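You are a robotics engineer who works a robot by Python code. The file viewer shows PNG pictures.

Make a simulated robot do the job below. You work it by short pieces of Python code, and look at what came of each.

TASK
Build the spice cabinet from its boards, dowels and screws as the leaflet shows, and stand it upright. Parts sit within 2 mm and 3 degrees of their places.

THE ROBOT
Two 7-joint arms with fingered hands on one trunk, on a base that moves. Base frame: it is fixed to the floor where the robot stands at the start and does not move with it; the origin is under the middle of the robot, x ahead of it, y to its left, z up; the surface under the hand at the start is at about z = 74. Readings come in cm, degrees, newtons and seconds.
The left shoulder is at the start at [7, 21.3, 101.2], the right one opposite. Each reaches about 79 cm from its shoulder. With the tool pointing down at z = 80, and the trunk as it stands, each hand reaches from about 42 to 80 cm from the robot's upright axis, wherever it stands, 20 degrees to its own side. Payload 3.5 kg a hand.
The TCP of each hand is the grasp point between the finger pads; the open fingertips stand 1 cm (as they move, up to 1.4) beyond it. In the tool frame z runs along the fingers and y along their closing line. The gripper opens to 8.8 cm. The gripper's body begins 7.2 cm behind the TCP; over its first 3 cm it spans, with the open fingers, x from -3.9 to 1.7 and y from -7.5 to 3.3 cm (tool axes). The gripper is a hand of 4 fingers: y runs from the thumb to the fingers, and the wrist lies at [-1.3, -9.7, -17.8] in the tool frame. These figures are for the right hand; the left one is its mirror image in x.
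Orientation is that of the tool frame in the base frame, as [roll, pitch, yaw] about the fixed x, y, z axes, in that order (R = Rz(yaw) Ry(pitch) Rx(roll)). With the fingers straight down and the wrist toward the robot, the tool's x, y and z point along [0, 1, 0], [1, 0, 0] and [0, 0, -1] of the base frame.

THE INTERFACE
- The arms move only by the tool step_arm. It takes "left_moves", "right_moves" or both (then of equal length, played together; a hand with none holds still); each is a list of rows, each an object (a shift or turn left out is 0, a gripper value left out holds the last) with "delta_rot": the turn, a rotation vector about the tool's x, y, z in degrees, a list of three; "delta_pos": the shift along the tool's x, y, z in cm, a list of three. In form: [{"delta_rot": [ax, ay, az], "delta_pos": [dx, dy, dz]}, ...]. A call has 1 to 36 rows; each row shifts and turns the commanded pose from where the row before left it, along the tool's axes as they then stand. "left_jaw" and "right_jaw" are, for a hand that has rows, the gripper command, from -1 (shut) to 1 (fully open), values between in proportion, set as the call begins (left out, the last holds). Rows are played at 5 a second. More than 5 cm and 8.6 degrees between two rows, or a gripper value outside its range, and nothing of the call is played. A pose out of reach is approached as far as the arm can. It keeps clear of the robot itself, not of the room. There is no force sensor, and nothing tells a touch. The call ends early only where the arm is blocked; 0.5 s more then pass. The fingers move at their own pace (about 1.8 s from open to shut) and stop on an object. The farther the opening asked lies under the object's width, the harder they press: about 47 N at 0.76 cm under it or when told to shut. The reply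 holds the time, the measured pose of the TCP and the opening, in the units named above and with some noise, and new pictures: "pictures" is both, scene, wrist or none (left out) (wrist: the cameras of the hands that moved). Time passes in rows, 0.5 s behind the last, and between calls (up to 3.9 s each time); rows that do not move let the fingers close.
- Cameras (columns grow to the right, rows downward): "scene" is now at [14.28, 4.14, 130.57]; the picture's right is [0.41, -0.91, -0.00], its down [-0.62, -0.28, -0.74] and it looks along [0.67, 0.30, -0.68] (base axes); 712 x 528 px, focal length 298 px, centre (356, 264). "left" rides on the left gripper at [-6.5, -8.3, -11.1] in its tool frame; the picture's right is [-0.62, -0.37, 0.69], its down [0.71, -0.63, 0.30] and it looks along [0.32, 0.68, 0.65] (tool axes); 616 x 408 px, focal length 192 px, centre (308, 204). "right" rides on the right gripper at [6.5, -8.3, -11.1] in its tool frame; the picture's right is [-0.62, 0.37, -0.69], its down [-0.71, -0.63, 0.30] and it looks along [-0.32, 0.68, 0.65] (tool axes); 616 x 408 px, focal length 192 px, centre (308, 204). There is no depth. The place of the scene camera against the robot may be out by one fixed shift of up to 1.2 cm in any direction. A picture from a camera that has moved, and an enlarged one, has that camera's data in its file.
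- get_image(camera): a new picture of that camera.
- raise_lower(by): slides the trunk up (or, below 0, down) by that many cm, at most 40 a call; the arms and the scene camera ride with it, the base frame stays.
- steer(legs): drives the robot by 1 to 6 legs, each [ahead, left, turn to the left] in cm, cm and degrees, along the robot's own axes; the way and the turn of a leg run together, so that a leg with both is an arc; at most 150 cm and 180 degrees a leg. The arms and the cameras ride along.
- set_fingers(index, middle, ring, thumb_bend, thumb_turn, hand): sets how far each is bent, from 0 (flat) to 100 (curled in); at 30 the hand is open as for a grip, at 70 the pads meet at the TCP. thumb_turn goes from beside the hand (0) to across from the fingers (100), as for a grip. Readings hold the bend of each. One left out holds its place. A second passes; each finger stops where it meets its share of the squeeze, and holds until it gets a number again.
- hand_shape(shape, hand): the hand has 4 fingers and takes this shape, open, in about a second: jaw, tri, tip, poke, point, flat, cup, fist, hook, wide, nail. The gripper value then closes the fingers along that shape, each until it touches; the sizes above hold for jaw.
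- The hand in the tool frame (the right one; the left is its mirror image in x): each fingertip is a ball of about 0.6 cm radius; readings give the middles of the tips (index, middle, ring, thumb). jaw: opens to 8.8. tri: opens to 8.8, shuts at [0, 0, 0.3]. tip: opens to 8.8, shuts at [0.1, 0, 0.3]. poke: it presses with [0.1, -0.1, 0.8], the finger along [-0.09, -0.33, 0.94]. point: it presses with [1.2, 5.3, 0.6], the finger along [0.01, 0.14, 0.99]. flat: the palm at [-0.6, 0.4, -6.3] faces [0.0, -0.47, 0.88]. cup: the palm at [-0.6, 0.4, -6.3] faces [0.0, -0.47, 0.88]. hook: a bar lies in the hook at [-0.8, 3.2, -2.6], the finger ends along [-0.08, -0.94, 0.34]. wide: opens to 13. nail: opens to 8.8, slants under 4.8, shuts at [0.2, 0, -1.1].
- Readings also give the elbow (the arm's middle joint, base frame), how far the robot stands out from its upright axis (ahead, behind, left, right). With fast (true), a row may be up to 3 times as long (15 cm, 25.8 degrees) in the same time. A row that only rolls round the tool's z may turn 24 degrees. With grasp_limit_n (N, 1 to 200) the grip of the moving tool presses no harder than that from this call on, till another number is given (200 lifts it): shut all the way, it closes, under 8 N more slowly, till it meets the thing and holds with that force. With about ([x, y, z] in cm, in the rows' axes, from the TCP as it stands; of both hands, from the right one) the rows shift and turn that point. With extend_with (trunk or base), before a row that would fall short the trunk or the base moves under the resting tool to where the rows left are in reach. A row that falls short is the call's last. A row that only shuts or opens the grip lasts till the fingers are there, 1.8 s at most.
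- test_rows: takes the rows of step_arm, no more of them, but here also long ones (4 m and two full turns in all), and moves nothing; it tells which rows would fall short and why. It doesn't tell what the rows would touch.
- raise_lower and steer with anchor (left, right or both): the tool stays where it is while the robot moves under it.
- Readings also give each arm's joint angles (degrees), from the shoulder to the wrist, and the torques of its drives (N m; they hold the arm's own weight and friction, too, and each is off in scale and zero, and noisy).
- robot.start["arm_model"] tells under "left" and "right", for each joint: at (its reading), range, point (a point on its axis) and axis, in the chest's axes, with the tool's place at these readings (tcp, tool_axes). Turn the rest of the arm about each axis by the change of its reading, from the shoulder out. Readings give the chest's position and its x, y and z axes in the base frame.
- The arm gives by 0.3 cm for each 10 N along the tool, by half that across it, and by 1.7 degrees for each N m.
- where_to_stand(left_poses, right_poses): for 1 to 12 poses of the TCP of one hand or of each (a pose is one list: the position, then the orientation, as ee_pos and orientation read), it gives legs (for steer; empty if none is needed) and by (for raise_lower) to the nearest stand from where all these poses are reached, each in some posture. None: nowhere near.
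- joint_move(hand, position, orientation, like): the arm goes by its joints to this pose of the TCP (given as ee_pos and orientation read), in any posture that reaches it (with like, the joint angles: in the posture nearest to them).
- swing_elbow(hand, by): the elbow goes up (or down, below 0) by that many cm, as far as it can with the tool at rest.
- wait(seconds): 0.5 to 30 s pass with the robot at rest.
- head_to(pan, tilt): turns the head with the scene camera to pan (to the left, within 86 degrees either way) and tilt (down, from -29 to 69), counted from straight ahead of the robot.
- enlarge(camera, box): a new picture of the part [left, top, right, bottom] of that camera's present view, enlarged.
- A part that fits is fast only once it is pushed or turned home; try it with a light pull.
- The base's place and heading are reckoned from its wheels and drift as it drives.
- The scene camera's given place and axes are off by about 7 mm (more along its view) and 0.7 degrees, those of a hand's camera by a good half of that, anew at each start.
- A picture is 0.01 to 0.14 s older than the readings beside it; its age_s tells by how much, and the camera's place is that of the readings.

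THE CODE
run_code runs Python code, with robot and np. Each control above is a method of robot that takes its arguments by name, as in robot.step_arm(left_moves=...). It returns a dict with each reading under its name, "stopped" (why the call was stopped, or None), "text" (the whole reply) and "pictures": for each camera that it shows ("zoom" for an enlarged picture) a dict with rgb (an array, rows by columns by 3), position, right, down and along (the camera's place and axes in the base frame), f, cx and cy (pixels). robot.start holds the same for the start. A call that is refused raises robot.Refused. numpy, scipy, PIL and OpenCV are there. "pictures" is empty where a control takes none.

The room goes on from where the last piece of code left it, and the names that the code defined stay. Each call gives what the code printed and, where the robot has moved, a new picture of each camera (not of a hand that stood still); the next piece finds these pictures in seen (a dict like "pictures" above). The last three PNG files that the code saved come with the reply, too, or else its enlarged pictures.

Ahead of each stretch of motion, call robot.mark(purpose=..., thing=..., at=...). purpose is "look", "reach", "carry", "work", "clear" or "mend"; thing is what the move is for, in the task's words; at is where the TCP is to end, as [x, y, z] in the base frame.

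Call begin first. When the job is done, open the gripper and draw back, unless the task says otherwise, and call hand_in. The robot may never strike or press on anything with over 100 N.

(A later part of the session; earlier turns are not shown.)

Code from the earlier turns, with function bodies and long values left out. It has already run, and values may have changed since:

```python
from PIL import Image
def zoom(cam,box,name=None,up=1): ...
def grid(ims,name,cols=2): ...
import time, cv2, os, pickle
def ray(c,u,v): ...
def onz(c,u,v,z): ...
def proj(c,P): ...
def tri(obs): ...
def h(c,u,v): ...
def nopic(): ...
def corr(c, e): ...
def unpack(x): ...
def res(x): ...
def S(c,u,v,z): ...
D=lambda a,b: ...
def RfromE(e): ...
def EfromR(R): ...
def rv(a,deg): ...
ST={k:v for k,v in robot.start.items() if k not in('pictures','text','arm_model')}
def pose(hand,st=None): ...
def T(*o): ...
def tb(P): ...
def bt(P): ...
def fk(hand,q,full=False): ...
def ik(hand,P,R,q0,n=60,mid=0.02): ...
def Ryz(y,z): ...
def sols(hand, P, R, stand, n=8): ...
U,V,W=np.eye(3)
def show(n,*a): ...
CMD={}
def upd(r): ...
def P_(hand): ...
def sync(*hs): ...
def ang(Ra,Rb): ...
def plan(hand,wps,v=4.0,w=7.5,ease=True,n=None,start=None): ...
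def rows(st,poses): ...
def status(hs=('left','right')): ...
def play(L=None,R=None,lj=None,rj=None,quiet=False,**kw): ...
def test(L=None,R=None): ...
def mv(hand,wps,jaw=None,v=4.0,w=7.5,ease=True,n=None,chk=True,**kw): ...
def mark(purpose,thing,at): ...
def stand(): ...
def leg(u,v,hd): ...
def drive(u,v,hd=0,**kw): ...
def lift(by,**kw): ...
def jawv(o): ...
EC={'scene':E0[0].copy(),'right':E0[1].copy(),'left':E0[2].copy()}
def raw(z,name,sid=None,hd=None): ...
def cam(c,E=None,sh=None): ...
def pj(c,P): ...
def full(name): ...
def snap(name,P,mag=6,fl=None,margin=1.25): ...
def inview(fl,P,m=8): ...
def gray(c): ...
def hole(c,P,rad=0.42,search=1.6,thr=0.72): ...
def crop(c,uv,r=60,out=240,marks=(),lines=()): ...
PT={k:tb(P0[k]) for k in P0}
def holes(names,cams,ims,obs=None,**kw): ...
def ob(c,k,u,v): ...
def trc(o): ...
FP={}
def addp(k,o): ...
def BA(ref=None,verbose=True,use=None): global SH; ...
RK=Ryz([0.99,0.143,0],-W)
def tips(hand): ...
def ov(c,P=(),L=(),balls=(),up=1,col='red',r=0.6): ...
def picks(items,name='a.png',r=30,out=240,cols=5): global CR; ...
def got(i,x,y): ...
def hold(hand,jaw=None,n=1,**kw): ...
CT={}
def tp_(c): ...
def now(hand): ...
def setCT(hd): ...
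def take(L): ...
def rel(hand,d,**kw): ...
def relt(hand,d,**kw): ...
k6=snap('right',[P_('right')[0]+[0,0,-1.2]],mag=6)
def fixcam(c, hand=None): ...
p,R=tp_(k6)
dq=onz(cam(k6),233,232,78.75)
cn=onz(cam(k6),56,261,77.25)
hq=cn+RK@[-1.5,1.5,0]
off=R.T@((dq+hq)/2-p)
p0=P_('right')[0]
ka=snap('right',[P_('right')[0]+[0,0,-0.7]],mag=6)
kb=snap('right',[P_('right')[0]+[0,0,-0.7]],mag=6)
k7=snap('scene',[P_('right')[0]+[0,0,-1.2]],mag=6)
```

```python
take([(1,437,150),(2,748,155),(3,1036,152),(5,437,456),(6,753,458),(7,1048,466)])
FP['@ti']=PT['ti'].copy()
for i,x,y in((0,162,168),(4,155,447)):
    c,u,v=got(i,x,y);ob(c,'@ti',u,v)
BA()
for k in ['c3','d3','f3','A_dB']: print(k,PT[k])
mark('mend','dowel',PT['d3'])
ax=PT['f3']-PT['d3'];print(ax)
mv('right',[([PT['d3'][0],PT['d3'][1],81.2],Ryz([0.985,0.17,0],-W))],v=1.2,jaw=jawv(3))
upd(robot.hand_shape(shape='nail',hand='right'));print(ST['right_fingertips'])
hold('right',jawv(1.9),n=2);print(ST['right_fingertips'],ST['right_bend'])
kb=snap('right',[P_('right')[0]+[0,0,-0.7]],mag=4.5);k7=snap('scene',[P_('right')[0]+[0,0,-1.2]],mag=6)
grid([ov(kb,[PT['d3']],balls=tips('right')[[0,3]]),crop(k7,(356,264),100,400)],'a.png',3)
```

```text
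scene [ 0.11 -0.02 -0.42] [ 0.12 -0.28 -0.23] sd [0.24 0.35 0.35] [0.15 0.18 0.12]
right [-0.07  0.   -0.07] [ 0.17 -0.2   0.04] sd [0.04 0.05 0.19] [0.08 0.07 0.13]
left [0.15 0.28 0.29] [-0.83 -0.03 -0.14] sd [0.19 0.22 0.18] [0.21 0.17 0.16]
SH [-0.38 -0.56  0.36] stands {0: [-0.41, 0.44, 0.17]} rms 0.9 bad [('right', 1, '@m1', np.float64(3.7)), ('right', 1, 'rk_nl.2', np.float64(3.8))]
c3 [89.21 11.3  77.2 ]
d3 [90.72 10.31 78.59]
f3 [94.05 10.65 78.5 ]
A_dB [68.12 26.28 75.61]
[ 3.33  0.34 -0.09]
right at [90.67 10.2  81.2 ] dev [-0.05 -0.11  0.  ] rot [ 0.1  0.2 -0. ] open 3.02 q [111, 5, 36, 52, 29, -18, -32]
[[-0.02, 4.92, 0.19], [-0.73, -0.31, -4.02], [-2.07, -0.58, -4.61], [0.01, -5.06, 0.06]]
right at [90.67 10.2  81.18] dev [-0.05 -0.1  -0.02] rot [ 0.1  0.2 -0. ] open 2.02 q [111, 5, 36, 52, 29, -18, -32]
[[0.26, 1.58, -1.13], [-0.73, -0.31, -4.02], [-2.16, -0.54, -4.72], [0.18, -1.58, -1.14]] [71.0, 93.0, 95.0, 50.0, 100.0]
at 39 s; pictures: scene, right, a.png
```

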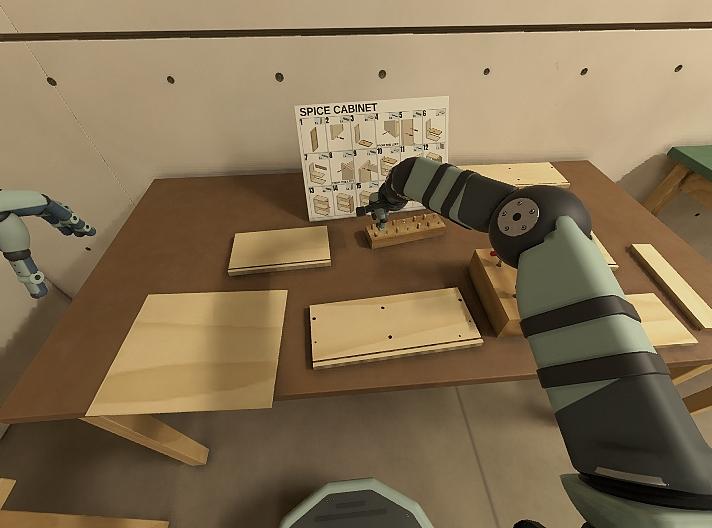

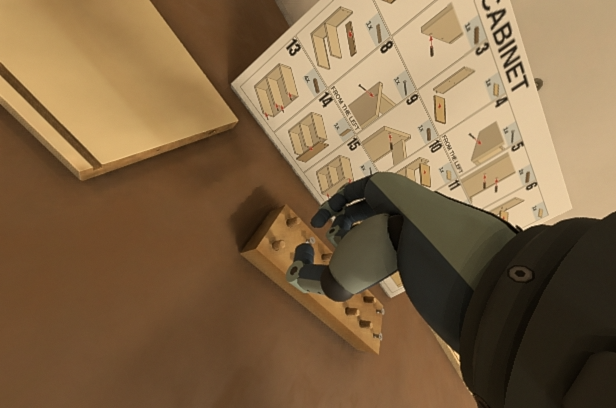

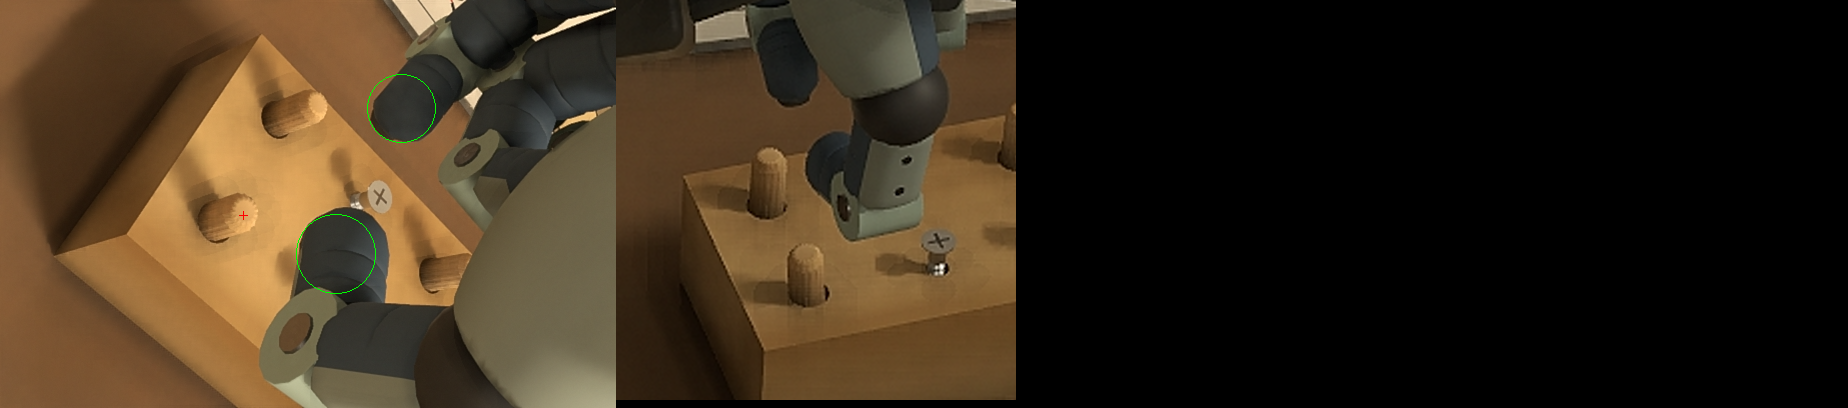

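```python
RD=Ryz([np.cos(np.radians(55)),np.sin(np.radians(55)),0],-W)
mid=np.array([0.22,0,-1.13])
g=np.array([90.8,10.27,78.05])-RD@mid
mv('right',[([g[0],g[1],79.5],RD),g],v=1.2)
def look(hand,P=None,Ps=(),mag=6,rs=70,name='a.png',extra=()):
    p=P_(hand)[0] if P is None else P
    a=snap(hand,[p],mag=mag);b=snap('scene',[p]);tp=tips(hand)[[0,3]]
    ims=[ov(a,Ps,balls=tp),crop(dict(rgb=np.array(ov(b,Ps))),pj(b,p)[0],rs,408)]
    G=Image.new('RGB',(1024+408*len(extra),408));G.paste(ims[0],(0,0));G.paste(ims[1],(616,0));cs=[a,b]
    for i,e in enumerate(extra):
        c=snap(e,[p]);G.paste(crop(dict(rgb=np.array(ov(c,Ps))),pj(c,p)[0],110,408),(1024+408*i,0));cs.append(c)
    G.save(name);return cs
ka,kb=look('right',PT['d3'],[PT['d3'],PT['c3']]);print(ST['right_fingertips'],tp_(ka)[0])
```

```text
test: right hand would fall short: row 7 (row 7: the arm is stretched; short by 0.3 cm and 3.0 degrees; no clear posture reaches the last pose from here; it does with the base 10.0 cm ahead and 0.0 to the left; it does with the tool turned by [15.0, -26.0, 0.0] degrees about the base axes; with extend_with the robot looks for a place from which the rows are in reach)

Traceback (most recent call last):
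  File "code34", line 5, in <module>
    mv('right',[([g[0],g[1],79.5],RD),g],v=1.2)
    ~~^^^^^^^^^^^^^^^^^^^^^^^^^^^^^^^^^^^^^^^^^
  File "code12", line 71, in mv
    if not ok: print(b.getvalue());raise RuntimeError('not in reach')
                                   ^^^^^^^^^^^^^^^^^^^^^^^^^^^^^^^^^^
RuntimeError: not in reach
at 39 s; pictures: scene
```

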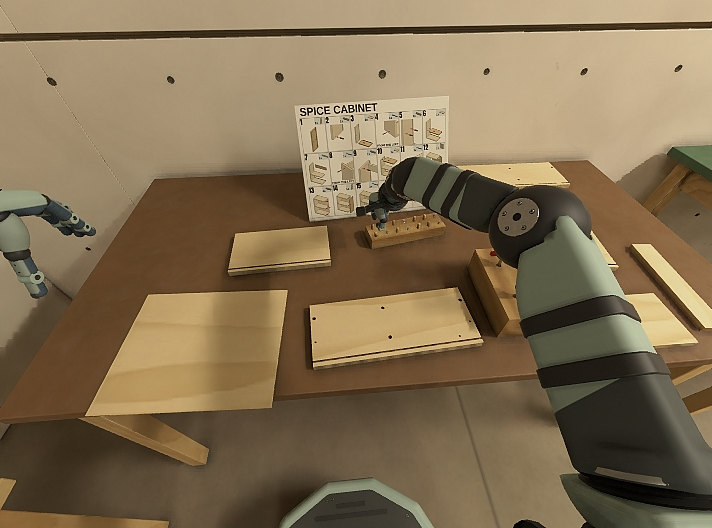

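```python
def Rdown(deg): return Ryz([np.cos(np.radians(deg)),np.sin(np.radians(deg)),0],-W)
def look(hand,P=None,Ps=(),mag=6,rs=70,name='a.png',extra=()):
    p=P_(hand)[0] if P is None else P
    a=snap(hand,[p],mag=mag);b=snap('scene',[p]);tp=tips(hand)[[0,3]]
    ims=[ov(a,Ps,balls=tp),crop(dict(rgb=np.array(ov(b,Ps))),pj(b,p)[0],rs,408)]
    G=Image.new('RGB',(1024+408*len(extra),408));G.paste(ims[0],(0,0));G.paste(ims[1],(616,0));cs=[a,b]
    for i,e in enumerate(extra):
        c=snap(e,[p]);G.paste(crop(dict(rgb=np.array(ov(c,Ps))),pj(c,p)[0],110,408),(1024+408*i,0));cs.append(c)
    G.save(name);return cs
RD=Rdown(41);g=np.array([90.8,10.27,78.05])-RD@mid
mv('right',[([g[0],g[1],79.5],RD),g],v=1.2)
ka,kb=look('right',PT['d3'],[PT['d3'],PT['c3']]);print(ST['right_fingertips'],tp_(ka)[0])
```

```text
right at [90.9  10.06 76.91] dev [-0.05 -0.04 -0.01] rot [ 0.1  0.3 -0.1] open 1.98 q [99, 6, 32, 35, 6, -39, -54]
[[0.26, 1.58, -1.13], [-0.82, -0.27, -3.87], [-2.16, -0.54, -4.72], [0.13, -1.65, -1.12]] [90.98  9.99 76.88]
at 41 s; pictures: scene, right, a.png
```

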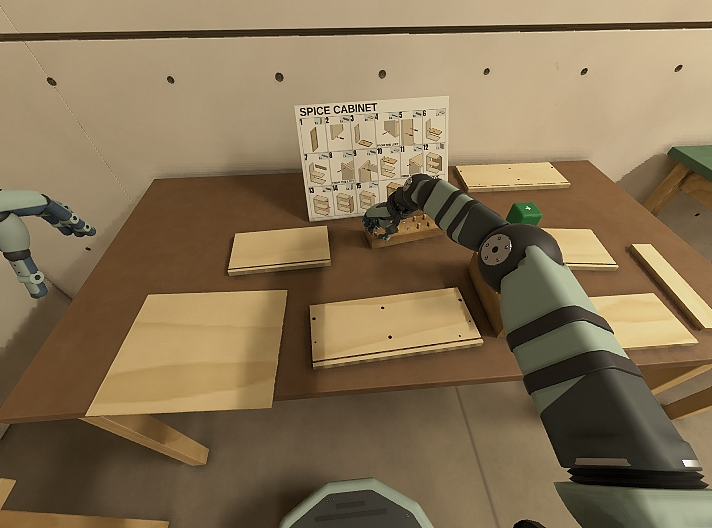

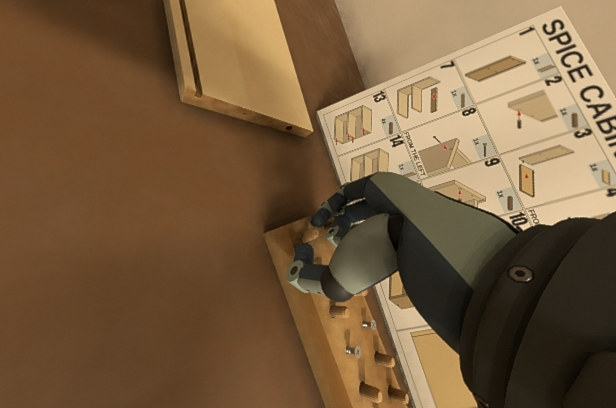

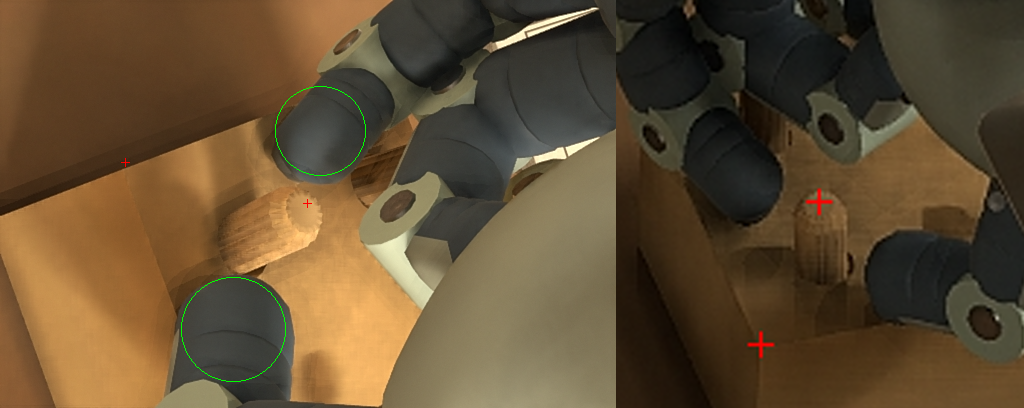

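```python
hold('right',-1,grasp_limit_n=5);print(ST['right_fingertips'])
ka,kb=look('right',PT['d3'],name='a.png')
mark('carry','dowel',PT['A_dB']+[0,0,2])
rel('right',[0,0,0.8],v=0.8);print(ST['right_fingertips'])
ka,kb=look('right',PT['d3'],name='b.png')
```

```text
right at [90.91 10.07 76.91] dev [-0.03 -0.04 -0.01] rot [ 0.1  0.3 -0.1] open 0.4 q [99, 6, 32, 35, 6, -39, -54]
[[0.35, 0.68, -1.06], [-0.67, -0.3, -4.08], [-2.12, -0.61, -4.8], [0.17, -0.99, -1.12]]
right at [90.89 10.02 77.83] dev [-0.05 -0.09  0.11] rot [ 0.1  0.3 -0.1] open 0.27 q [100, 6, 32, 36, 7, -39, -54]
[[0.29, 0.58, -1.01], [-0.78, -0.16, -4.83], [-2.16, -0.53, -5.31], [0.17, -0.99, -1.12]]
at 44 s; pictures: scene, right, a.png, b.png
```

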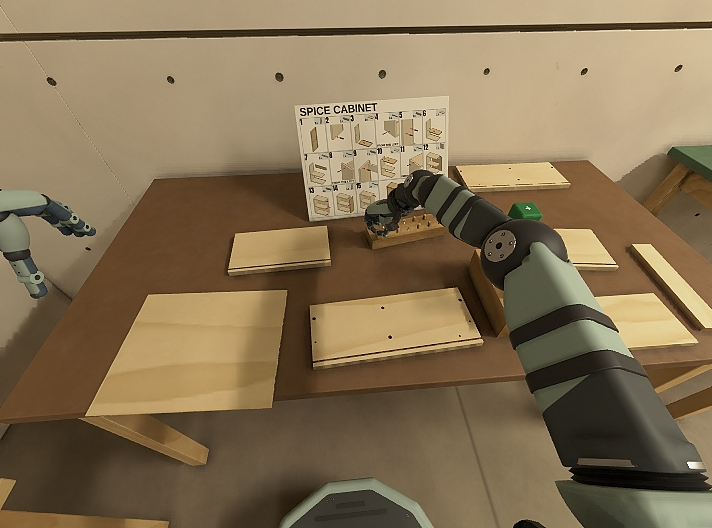

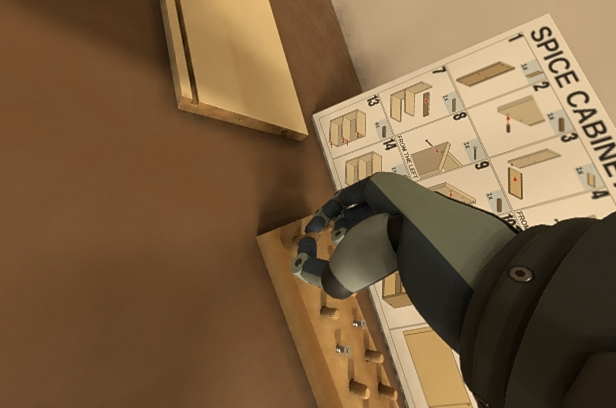

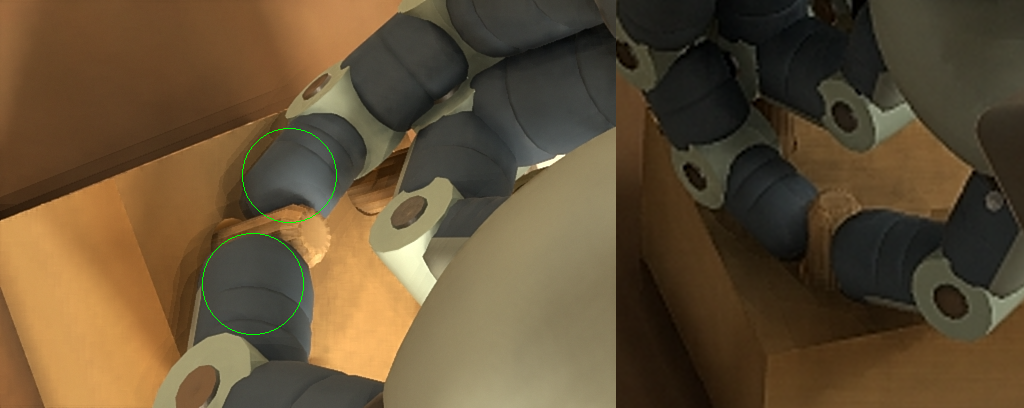

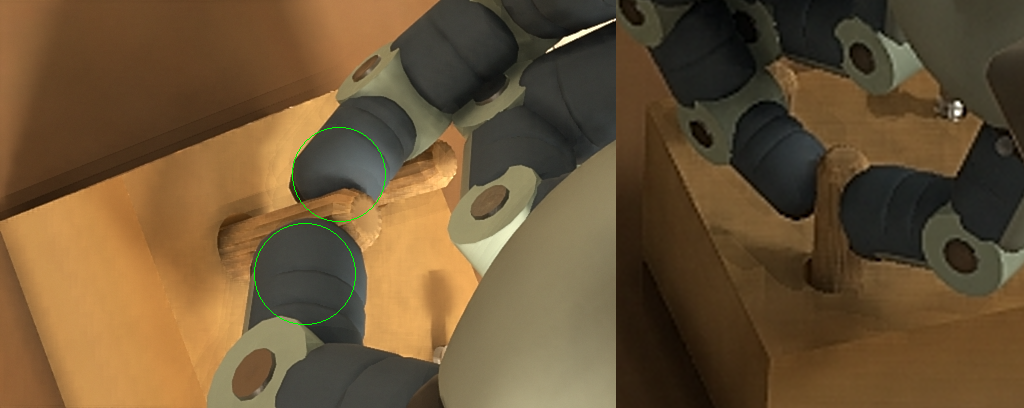

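```python
rel('right',[0,0,3.2],v=0.8);print(ST['right_fingertips'])
ka,kb=look('right',P_('right')[0]+[0,0,0],name='a.png')
if ST['right_opening']>0.1:
    RH=Rdown(50)
    h0=PT['A_dB']
    mv('right',[([86,15,83],Rdown(43)),([h0[0]+2,h0[1]-1.5,82],RH),h0+[0,0,3.5]-RH@[0.22,-0.2,0]],v=3.5);print(ST['right_fingertips'])
    kc,kd=look('right',P_('right')[0]+[0,0,-1.5],[h0],mag=5,rs=110,name='b.png')
```

```text
right at [90.98  9.97 81.04] dev [ 0.04 -0.14  0.12] rot [ 0.1  0.3 -0.1] open 0.23 q [104, 6, 31, 38, 8, -41, -53]
[[0.29, 0.58, -1.01], [-0.78, -0.16, -4.83], [-2.13, -0.41, -5.38], [0.17, -0.99, -1.12]]
right at [68.42 26.26 79.16] dev [-0.   -0.03  0.05] rot [ 0.3  0.4 -0. ] open 0.23 q [126, 6, 43, 105, 15, 2, -40]
[[0.29, 0.58, -1.01], [-0.78, -0.16, -4.83], [-2.13, -0.41, -5.38], [0.17, -0.99, -1.12]]
at 53 s; pictures: scene, right, a.png, b.png
```

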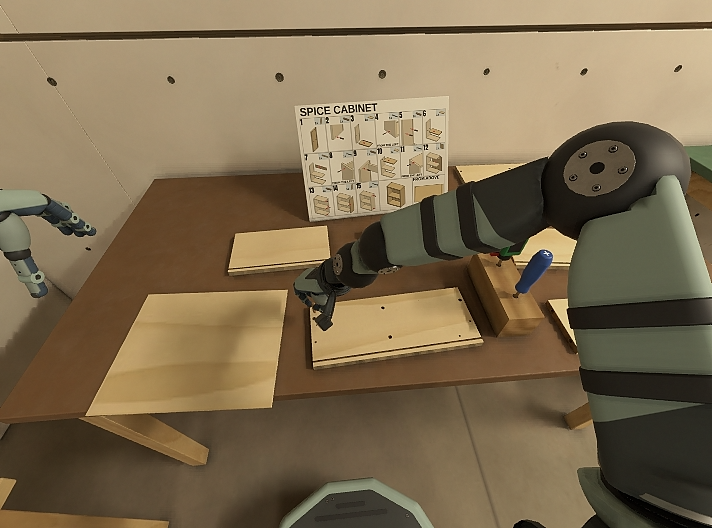

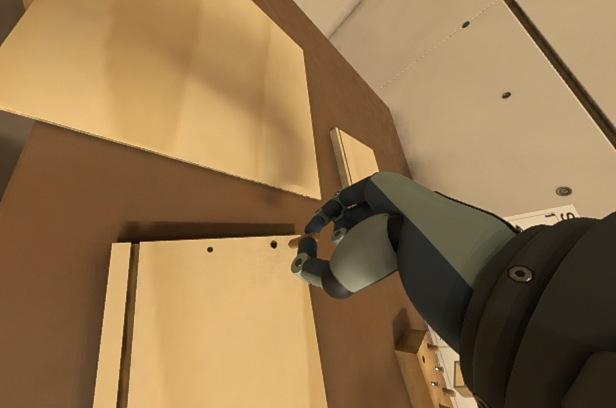

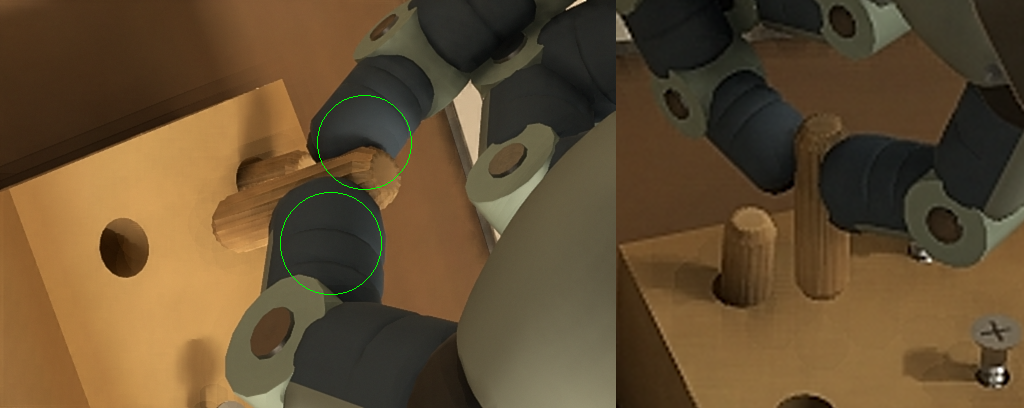

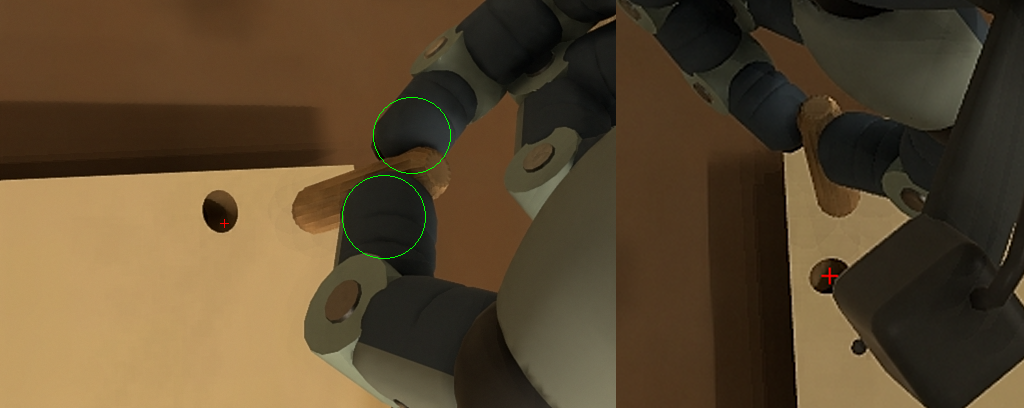

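```python
ke=snap('left',[h0+[0,0,2.5]])
cc=h0+[0,0,2.7]
def pxcm(c,P): return c['f']/((np.array(P)-c['p'])@c['M'][:,2])
def views(cs,P,half=2.8,out=400,name='a.png'): picks([(c,P,half*pxcm(c,P)) for c in cs],out=out,cols=3,name=name)
views([kc,kd,ke],cc)
print([hole(c,h0) for c in(kc,kd,ke)],[pj(c,h0)[0] for c in(kc,kd,ke)])
```

```text
[array([219.61, 211.07]), array([362.26, 305.62]), array([285.99, 273.71])] [array([224.4 , 223.21]), array([359.52, 303.38]), array([295.11, 270.29])]
at 53 s; pictures: a.png
```

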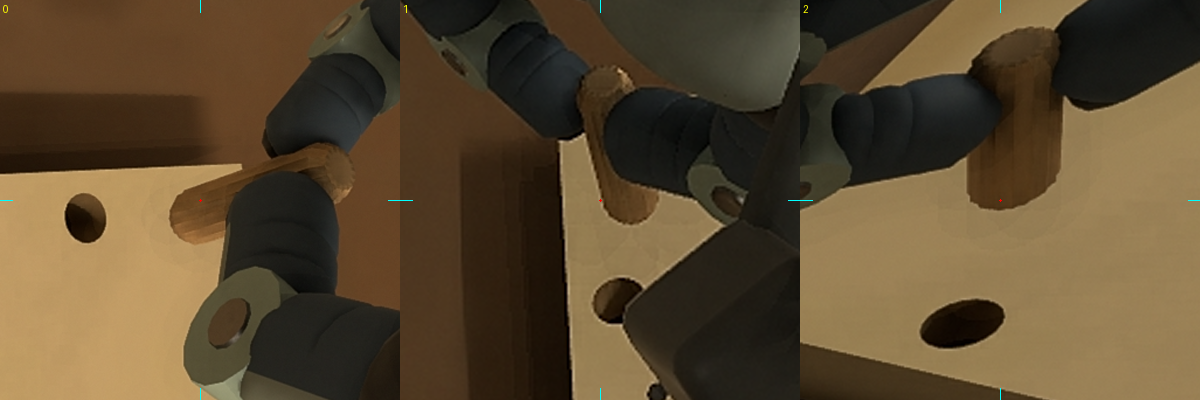

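```python
def virt(c,P,half=2.8,out=400,up=W):
    k=cam(c);o=k['position'];a=np.array(P,float)-o;dist=np.linalg.norm(a);a/=dist
    r=np.cross(a,up);r/=np.linalg.norm(r);d=np.cross(a,r);f=out/2/half*dist;m=(out-1)/2
    K=np.array([[k['f'],0,k['cx']],[0,k['f'],k['cy']],[0,0,1]]);K2=np.array([[f,0,m],[0,f,m],[0,0,1]])
    Hm=K@np.array([k['right'],k['down'],k['along']])@np.c_[r,d,a]@np.linalg.inv(K2)
    im=cv2.warpPerspective(c['rgb'],Hm,(out,out),flags=cv2.INTER_CUBIC|cv2.WARP_INVERSE_MAP)
    return dict(name='v',p=o,M=np.c_[r,d,a],f=f,cx=m,cy=m,rgb=im,src=c['name'])
EC['v']=np.zeros(6)
def pin(c,P,uv):
    # shift the principal point so that P projects at uv
    c=dict(c);e=np.array(uv)-pj(c,P)[0];c['cx']+=e[0];c['cy']+=e[1];return c
VW=[]
def vshow(cs,P,half=2.8,out=400,name='a.png',Ps=(),L=(),cols=3,gain=1.3,up=W):
    global VW
    VW=[]
    for i,c in enumerate(cs):
        v=virt(c,P[i] if isinstance(P,list) else P,half,out,up);v['off']=np.array([(i%cols)*out,(i//cols)*out]);VW.append(v)
    vdraw(Ps,L,name,cols,gain);return VW
def vdraw(Ps=(),L=(),name='a.png',cols=3,gain=1.3):
    grid([ov(dict(v,rgb=np.clip(v['rgb']*gain,0,255).astype(np.uint8)),Ps,L) for v in VW],name,min(cols,len(VW)))
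def vo(i,x,y): return (VW[i],x-VW[i]['off'][0],y-VW[i]['off'][1])
def vt(*o): return trc([vo(*a) for a in o])
def vz(i,x,y,z): v,a,b=vo(i,x,y);return onz(cam(v),a,b,z)
def vplane(i,x,y,P,n):
    v,a,b=vo(i,x,y);o,d=ray(cam(v),a,b);return o+d*((np.array(P)-o)@n)/(d@n)
def circ(P,ax,r,n=25):
    ax=np.array(ax,float)/np.linalg.norm(ax);a=np.cross(ax,[0.3,0.5,0.81]);a/=np.linalg.norm(a);b=np.cross(ax,a);t=np.linspace(0,2*np.pi,n)
    return np.array(P)+r*(np.outer(np.cos(t),a)+np.outer(np.sin(t),b))
def dwire(top_,tip):
    ax=(tip-top_)/np.linalg.norm(tip-top_)
    return [circ(top_,ax,0.27),circ(tip-0.2*ax,ax,0.4),circ(tip,ax,0.27)]
ob(kc,'A_dB',*hole(kc,h0));ob(ke,'A_dB',*hole(ke,h0))
cs=[pin(kc,h0,hole(kc,h0)),pin(kd,h0,got(1,619,300)[1:]),pin(ke,h0,hole(ke,h0))]
vshow(cs,h0+[0,0,2.9],L=[circ(h0,W,0.42)]);
```

```text
at 53 s; pictures: a.png
```

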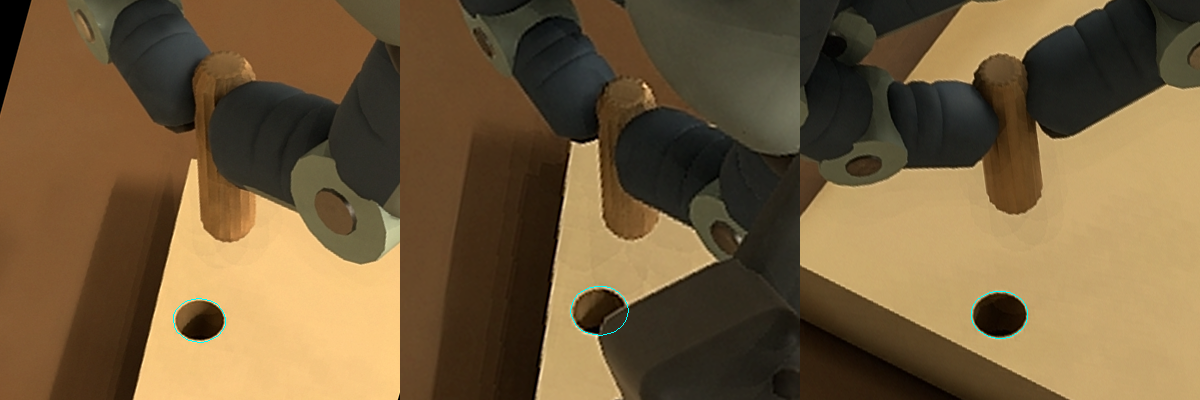

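```python
tp,e1=vt((0,225,66),(1,627,93),(2,1000,68));lo,e2=vt((0,228,217),(1,631,214),(2,1014,190))
print(tp-h0,e1,lo-h0,e2,np.linalg.norm(tp-lo),np.degrees((tp-lo)[:2]/np.linalg.norm(tp-lo)))
p,R=P_('right');print(R.T@(tp-p),R.T@(lo-p));nopic()
```

```text
[ 0.19 -0.33  5.32] [0.05 0.02 0.05] [ 0.04 -0.43  2.6 ] [0.02 0.02 0.01] 2.7288446772255415 [3.28 2.08]
[-0.1  -0.3  -1.77] [-0.07 -0.48  0.95]
at 53 s; pictures: n.png
```

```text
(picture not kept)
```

```python
def align(a,b):
    a=a/np.linalg.norm(a);b=b/np.linalg.norm(b);c=np.cross(a,b);s=np.linalg.norm(c)
    return np.eye(3) if s<1e-9 else rv(c,np.degrees(np.arctan2(s,a@b)))
def moved(hand,pt,target,Q=np.eye(3)):
    # commanded pose that takes the world point pt (riding with the tool) to target, turned by Q
    p,R=P_(hand);c,C=CMD[hand];pn=np.array(target)+Q@(p-pt);return (c+(pn-p),Q@C)
ax=(lo-tp)/np.linalg.norm(lo-tp);tip=lo+0.22*ax
mv('right',[moved('right',tip,h0+[0,0,0.25],align(ax,-W))],v=0.8,w=2)
upd(robot.wait(seconds=0.5));status(['right'])
raws=[snap(n,[h0+[0,0,1.3]],mag=5 if n=='right' else 6) for n in('right','scene','left')]
def same(c,ref,refp):
    # reuse the principal-point fix of a camera that has not moved
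    c=dict(c);c['cx']+=(refp['cx']-ref['cx'])*c['f']/ref['f'];c['cy']+=(refp['cy']-ref['cy'])*c['f']/ref['f'];return c
cs=[same(raws[0],kc,cs[0]),same(raws[1],kd,cs[1]),same(raws[2],ke,cs[2])]
vshow(cs,h0+[0,0,1.3],half=2,L=[circ(h0,W,0.4)]+dwire(h0+[0,0,3.2],h0+[0,0,0.25]));
```

```text
right at [68.38 26.62 77.18] dev [ 0.05 -0.07  0.17] rot [ 0.3  0.1 -0.1] open 0.23 q [123, 6, 42, 107, 13, 11, -43]
right at [68.38 26.64 77.18] dev [ 0.06 -0.05  0.17] rot [ 0.3  0.1 -0.1] open 0.23 q [122, 6, 42, 107, 13, 11, -43]
at 55 s; pictures: scene, right, a.png
```

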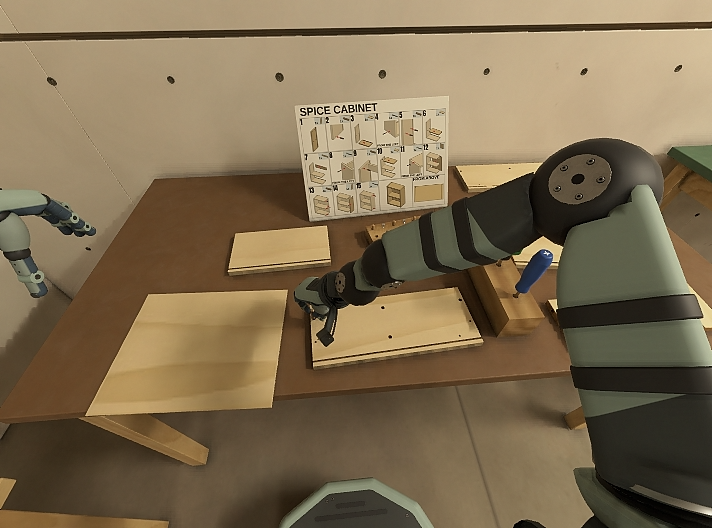

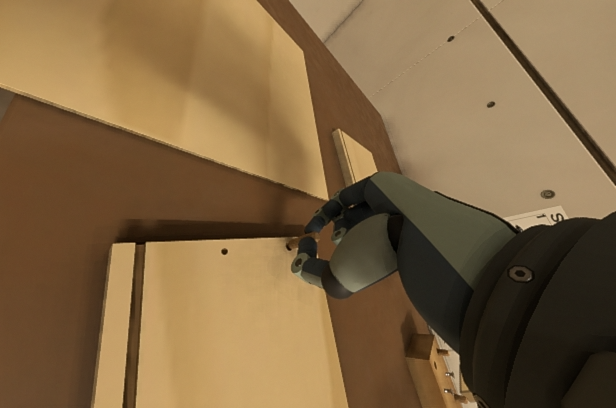

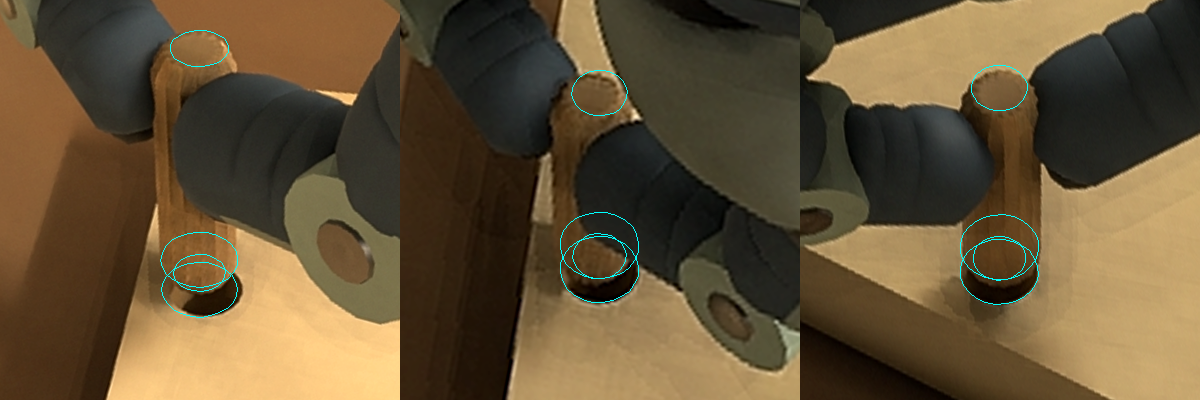

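```python
mark('work','dowel',h0+[0,0,0.5])
mv('right',[CMD['right'][0]+[0,-0.06,-0.3],CMD['right'][0]+[0,-0.06,-1.15]],v=0.25);print(ST['right_fingertips'])
def reshow(P,half=2,L=(),names=('right','scene','left'),**kw):
    global cs,raws
    new=[snap(n,[P],mag=5 if n=='right' else 6) for n in names]
    cs=[same(a,b,c) for a,b,c in zip(new,raws,cs)];raws=new
    return vshow(cs,P,half=half,L=L,**kw)
reshow(h0+[0,0,1.3],L=[circ(h0,W,0.4),circ(h0+[0,0,2.0],W,0.27)]);
```

```text
right at [68.48 26.69 76.3 ] dev [0.15 0.06 0.44] rot [ 0.3 -0.2 -0. ] open 0.31 q [121, 6, 42, 106, 12, 12, -44]
[[0.29, 0.58, -1.01], [-0.78, -0.16, -4.83], [-2.13, -0.41, -5.38], [0.17, -0.99, -1.12]]
at 57 s; pictures: scene, right, a.png
```

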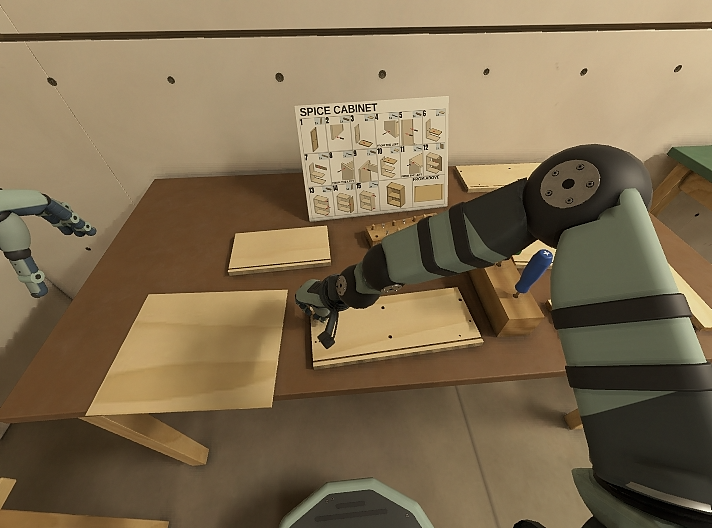

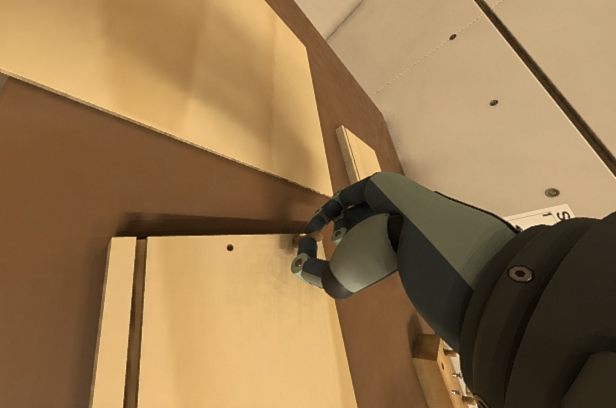

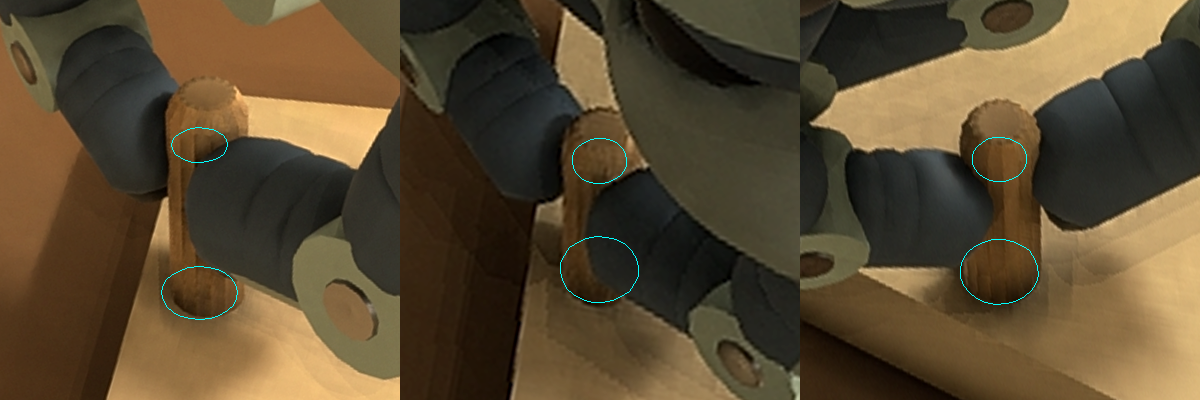

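```python
p,R=P_('right');dw=R.T@(h0+[0,0,2.65]-p);print(dw)
tgt=CMD['right'][0]+[0,0,0.3]
mv('right',[tgt],jaw=jawv(2.2),n=3)
Rp=Rdown(50)
off=P_('right')[0]-CMD['right'][0];print(off)
# dowel as the hand sees it: tool (-0.08,-0.42)
p,R=P_('right');dxy=p+R@[-0.08,-0.42,-1.5];print(dxy)
top0=np.array([dxy[0],dxy[1],h0[2]+2.65])
mv('right',[CMD['right'][0]+[0,0,2.5],(top0+[0,0,1.3]-Rp@[0.1,-0.1,0.8]-off*[1,1,0],Rp)],v=1.3)
upd(robot.hand_shape(shape='poke',hand='right'));print(ST['right_fingertips'],ST['right_bend'])
reshow(h0+[0,0,2.6],half=2.5,L=[circ(h0,W,0.4),circ(h0+[0,0,2.65],W,0.27),circ(tips('right')[0],W,0.6)]);
```

```text
[-0.03 -0.4  -1.99]
right at [68.31 26.56 76.33] dev [-0.01 -0.07  0.17] rot [0.3 0.1 0.1] open 2.1 q [121, 6, 42, 107, 12, 12, -43]
[-0.01 -0.07  0.17]
[68.02 26.12 77.8 ]
right at [68.17 26.   80.52] dev [-0.   -0.2   0.16] rot [ 0.3  0.3 -0.1] open 2.29 q [128, 7, 44, 106, 16, 1, -39]
[[0.21, 0.3, 0.33], [-0.69, -0.3, -3.74], [-2.17, -0.65, -4.12], [0.95, -0.03, -3.08]] [69.0, 91.0, 91.0, 100.0, 91.0]
at 61 s; pictures: scene, right, a.png
```

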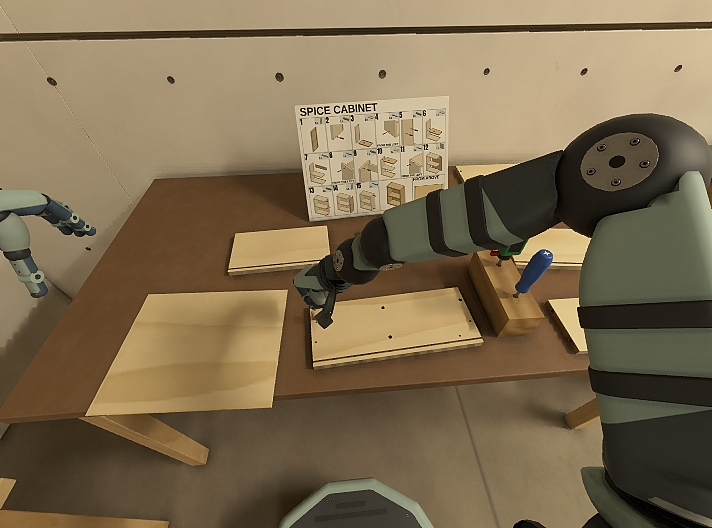

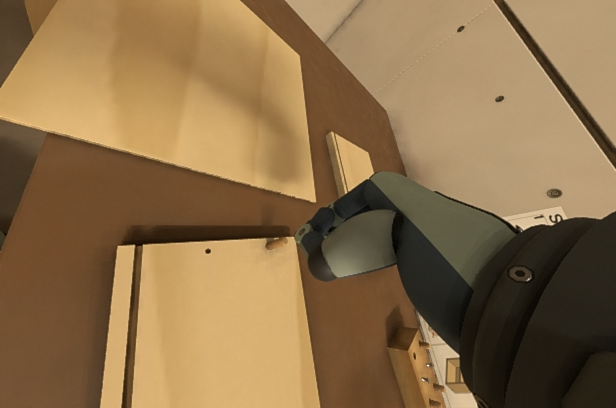

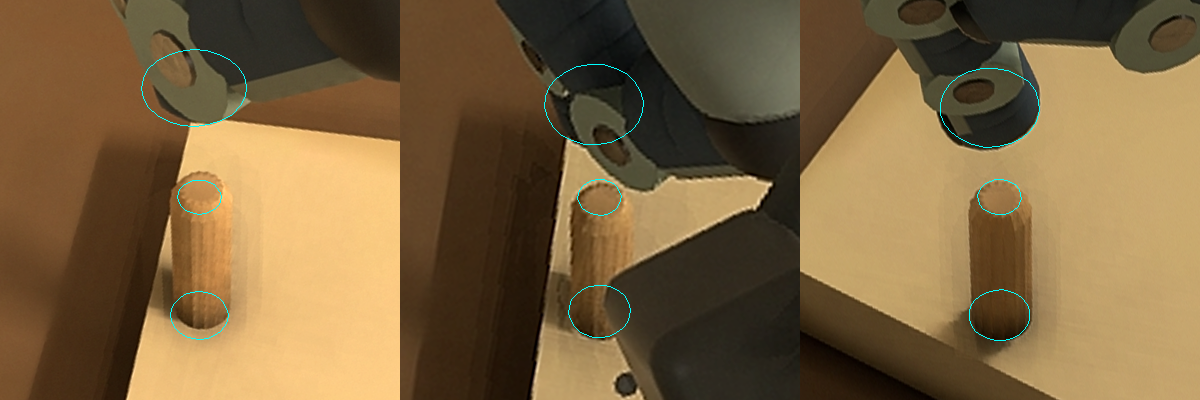

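```python
t=tips('right')[0];d=np.r_[(h0-t)[:2],h0[2]+2.65+0.6-t[2]];print(d)
mv('right',[CMD['right'][0]+d*[1,1,0.4],CMD['right'][0]+d],v=0.5)
tq0=np.array(ST['right_joint torques'])
def fext(hand,tq0,st=None):
    st=st or ST;p,R,Ps,As=fk(hand,st[hand+'_joint angles'],True);J=np.vstack([np.cross(As,p-Ps).T/100,As.T])
    w=np.array([1,1,1,1,2,2,2.]);f=np.linalg.lstsq(J[:3].T*w[:,None],-(np.array(st[hand+'_joint torques'])-tq0)*w,rcond=None)[0]
    return rv(W,stand()[2]+1e-9)@f
for i in range(5):
    rel('right',[0,0,-0.4],n=2,quiet=True);p=P_('right')[0];dv=p-CMD['right'][0]
    print('tip z',round(tips('right')[0][2]-0.6-h0[2],2),'dev',dv,'F',fext('right',tq0),ST['right_fingertips'][0])
    if dv[2]>1.1: break
reshow(h0+[0,0,1.6],half=2.5,L=[circ(h0,W,0.4),circ(h0+[0,0,2.0],W,0.27)]);
```

```text
[-0.08 -0.08 -1.29]
right at [68.11 26.11 79.12] dev [ 0.02 -0.02  0.05] rot [0.3 0.2 0. ] open 0.0 q [126, 6, 43, 106, 16, 3, -40]
tip z 2.52 dev [ 0.06 -0.01  0.29] F [0.2  0.4  3.42] [0.25, 0.01, 0.23]
tip z 2.29 dev [ 0.06 -0.09  0.54] F [3.1  1.12 5.66] [0.25, -0.04, 0.31]
tip z 2.13 dev [0.22 0.08 0.65] F [ 0.21 -0.55 12.  ] [0.23, -0.14, 0.18]
tip z 2.06 dev [0.3  0.07 0.98] F [-0.53 -1.42 15.88] [0.23, -0.14, 0.18]
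tip z 1.89 dev [0.28 0.06 1.21] F [ 1.24 -0.07 17.85] [0.23, -0.14, 0.18]
at 66 s; pictures: scene, right, a.png
```

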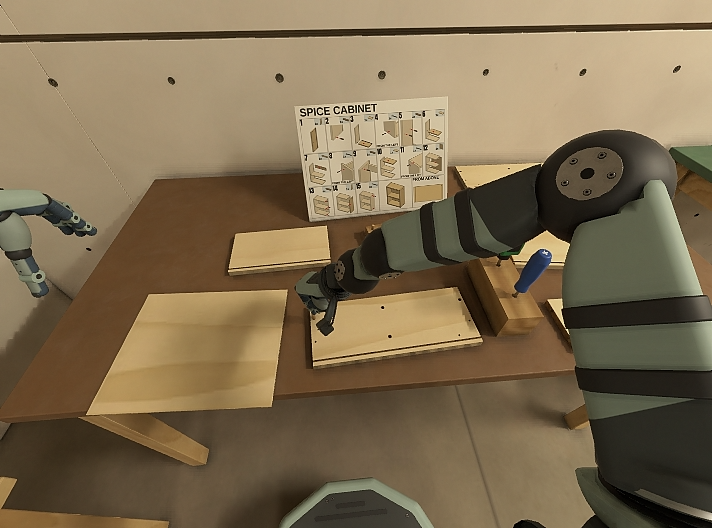

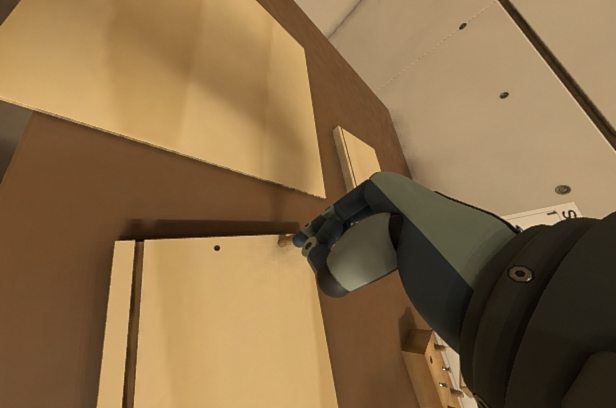

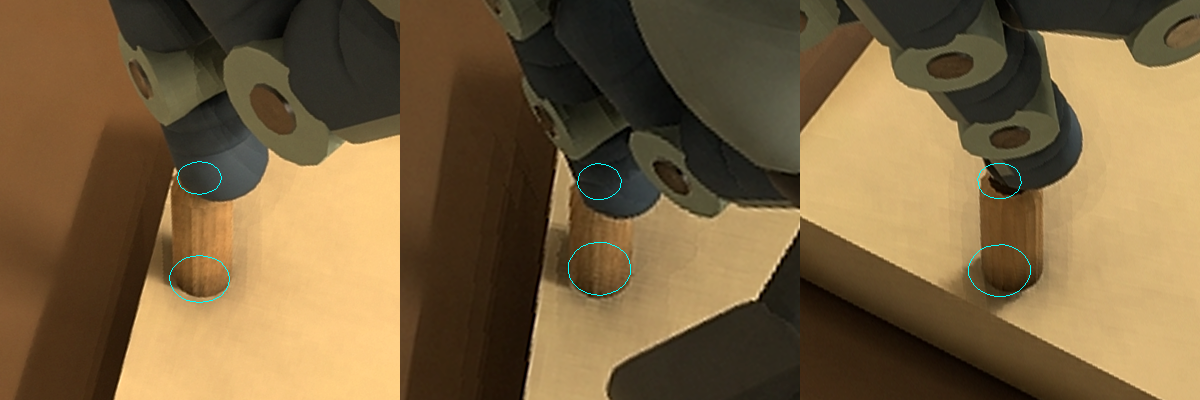

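```python
rel('right',[0,0,2.0],v=0.8)
reshow(h0+[0,0,1.3],half=2,L=[circ(h0,W,0.4),circ(h0+[0,0,2.0],W,0.27)]);print(tips('right')[0]-h0)
```

```text
right at [68.21 26.11 79.33] dev [ 0.12 -0.01  0.26] rot [ 0.4  0.2 -0.2] open 0.0 q [126, 6, 43, 106, 15, 3, -40]
[-0.11 -0.    3.49]
at 67 s; pictures: scene, right, a.png
```

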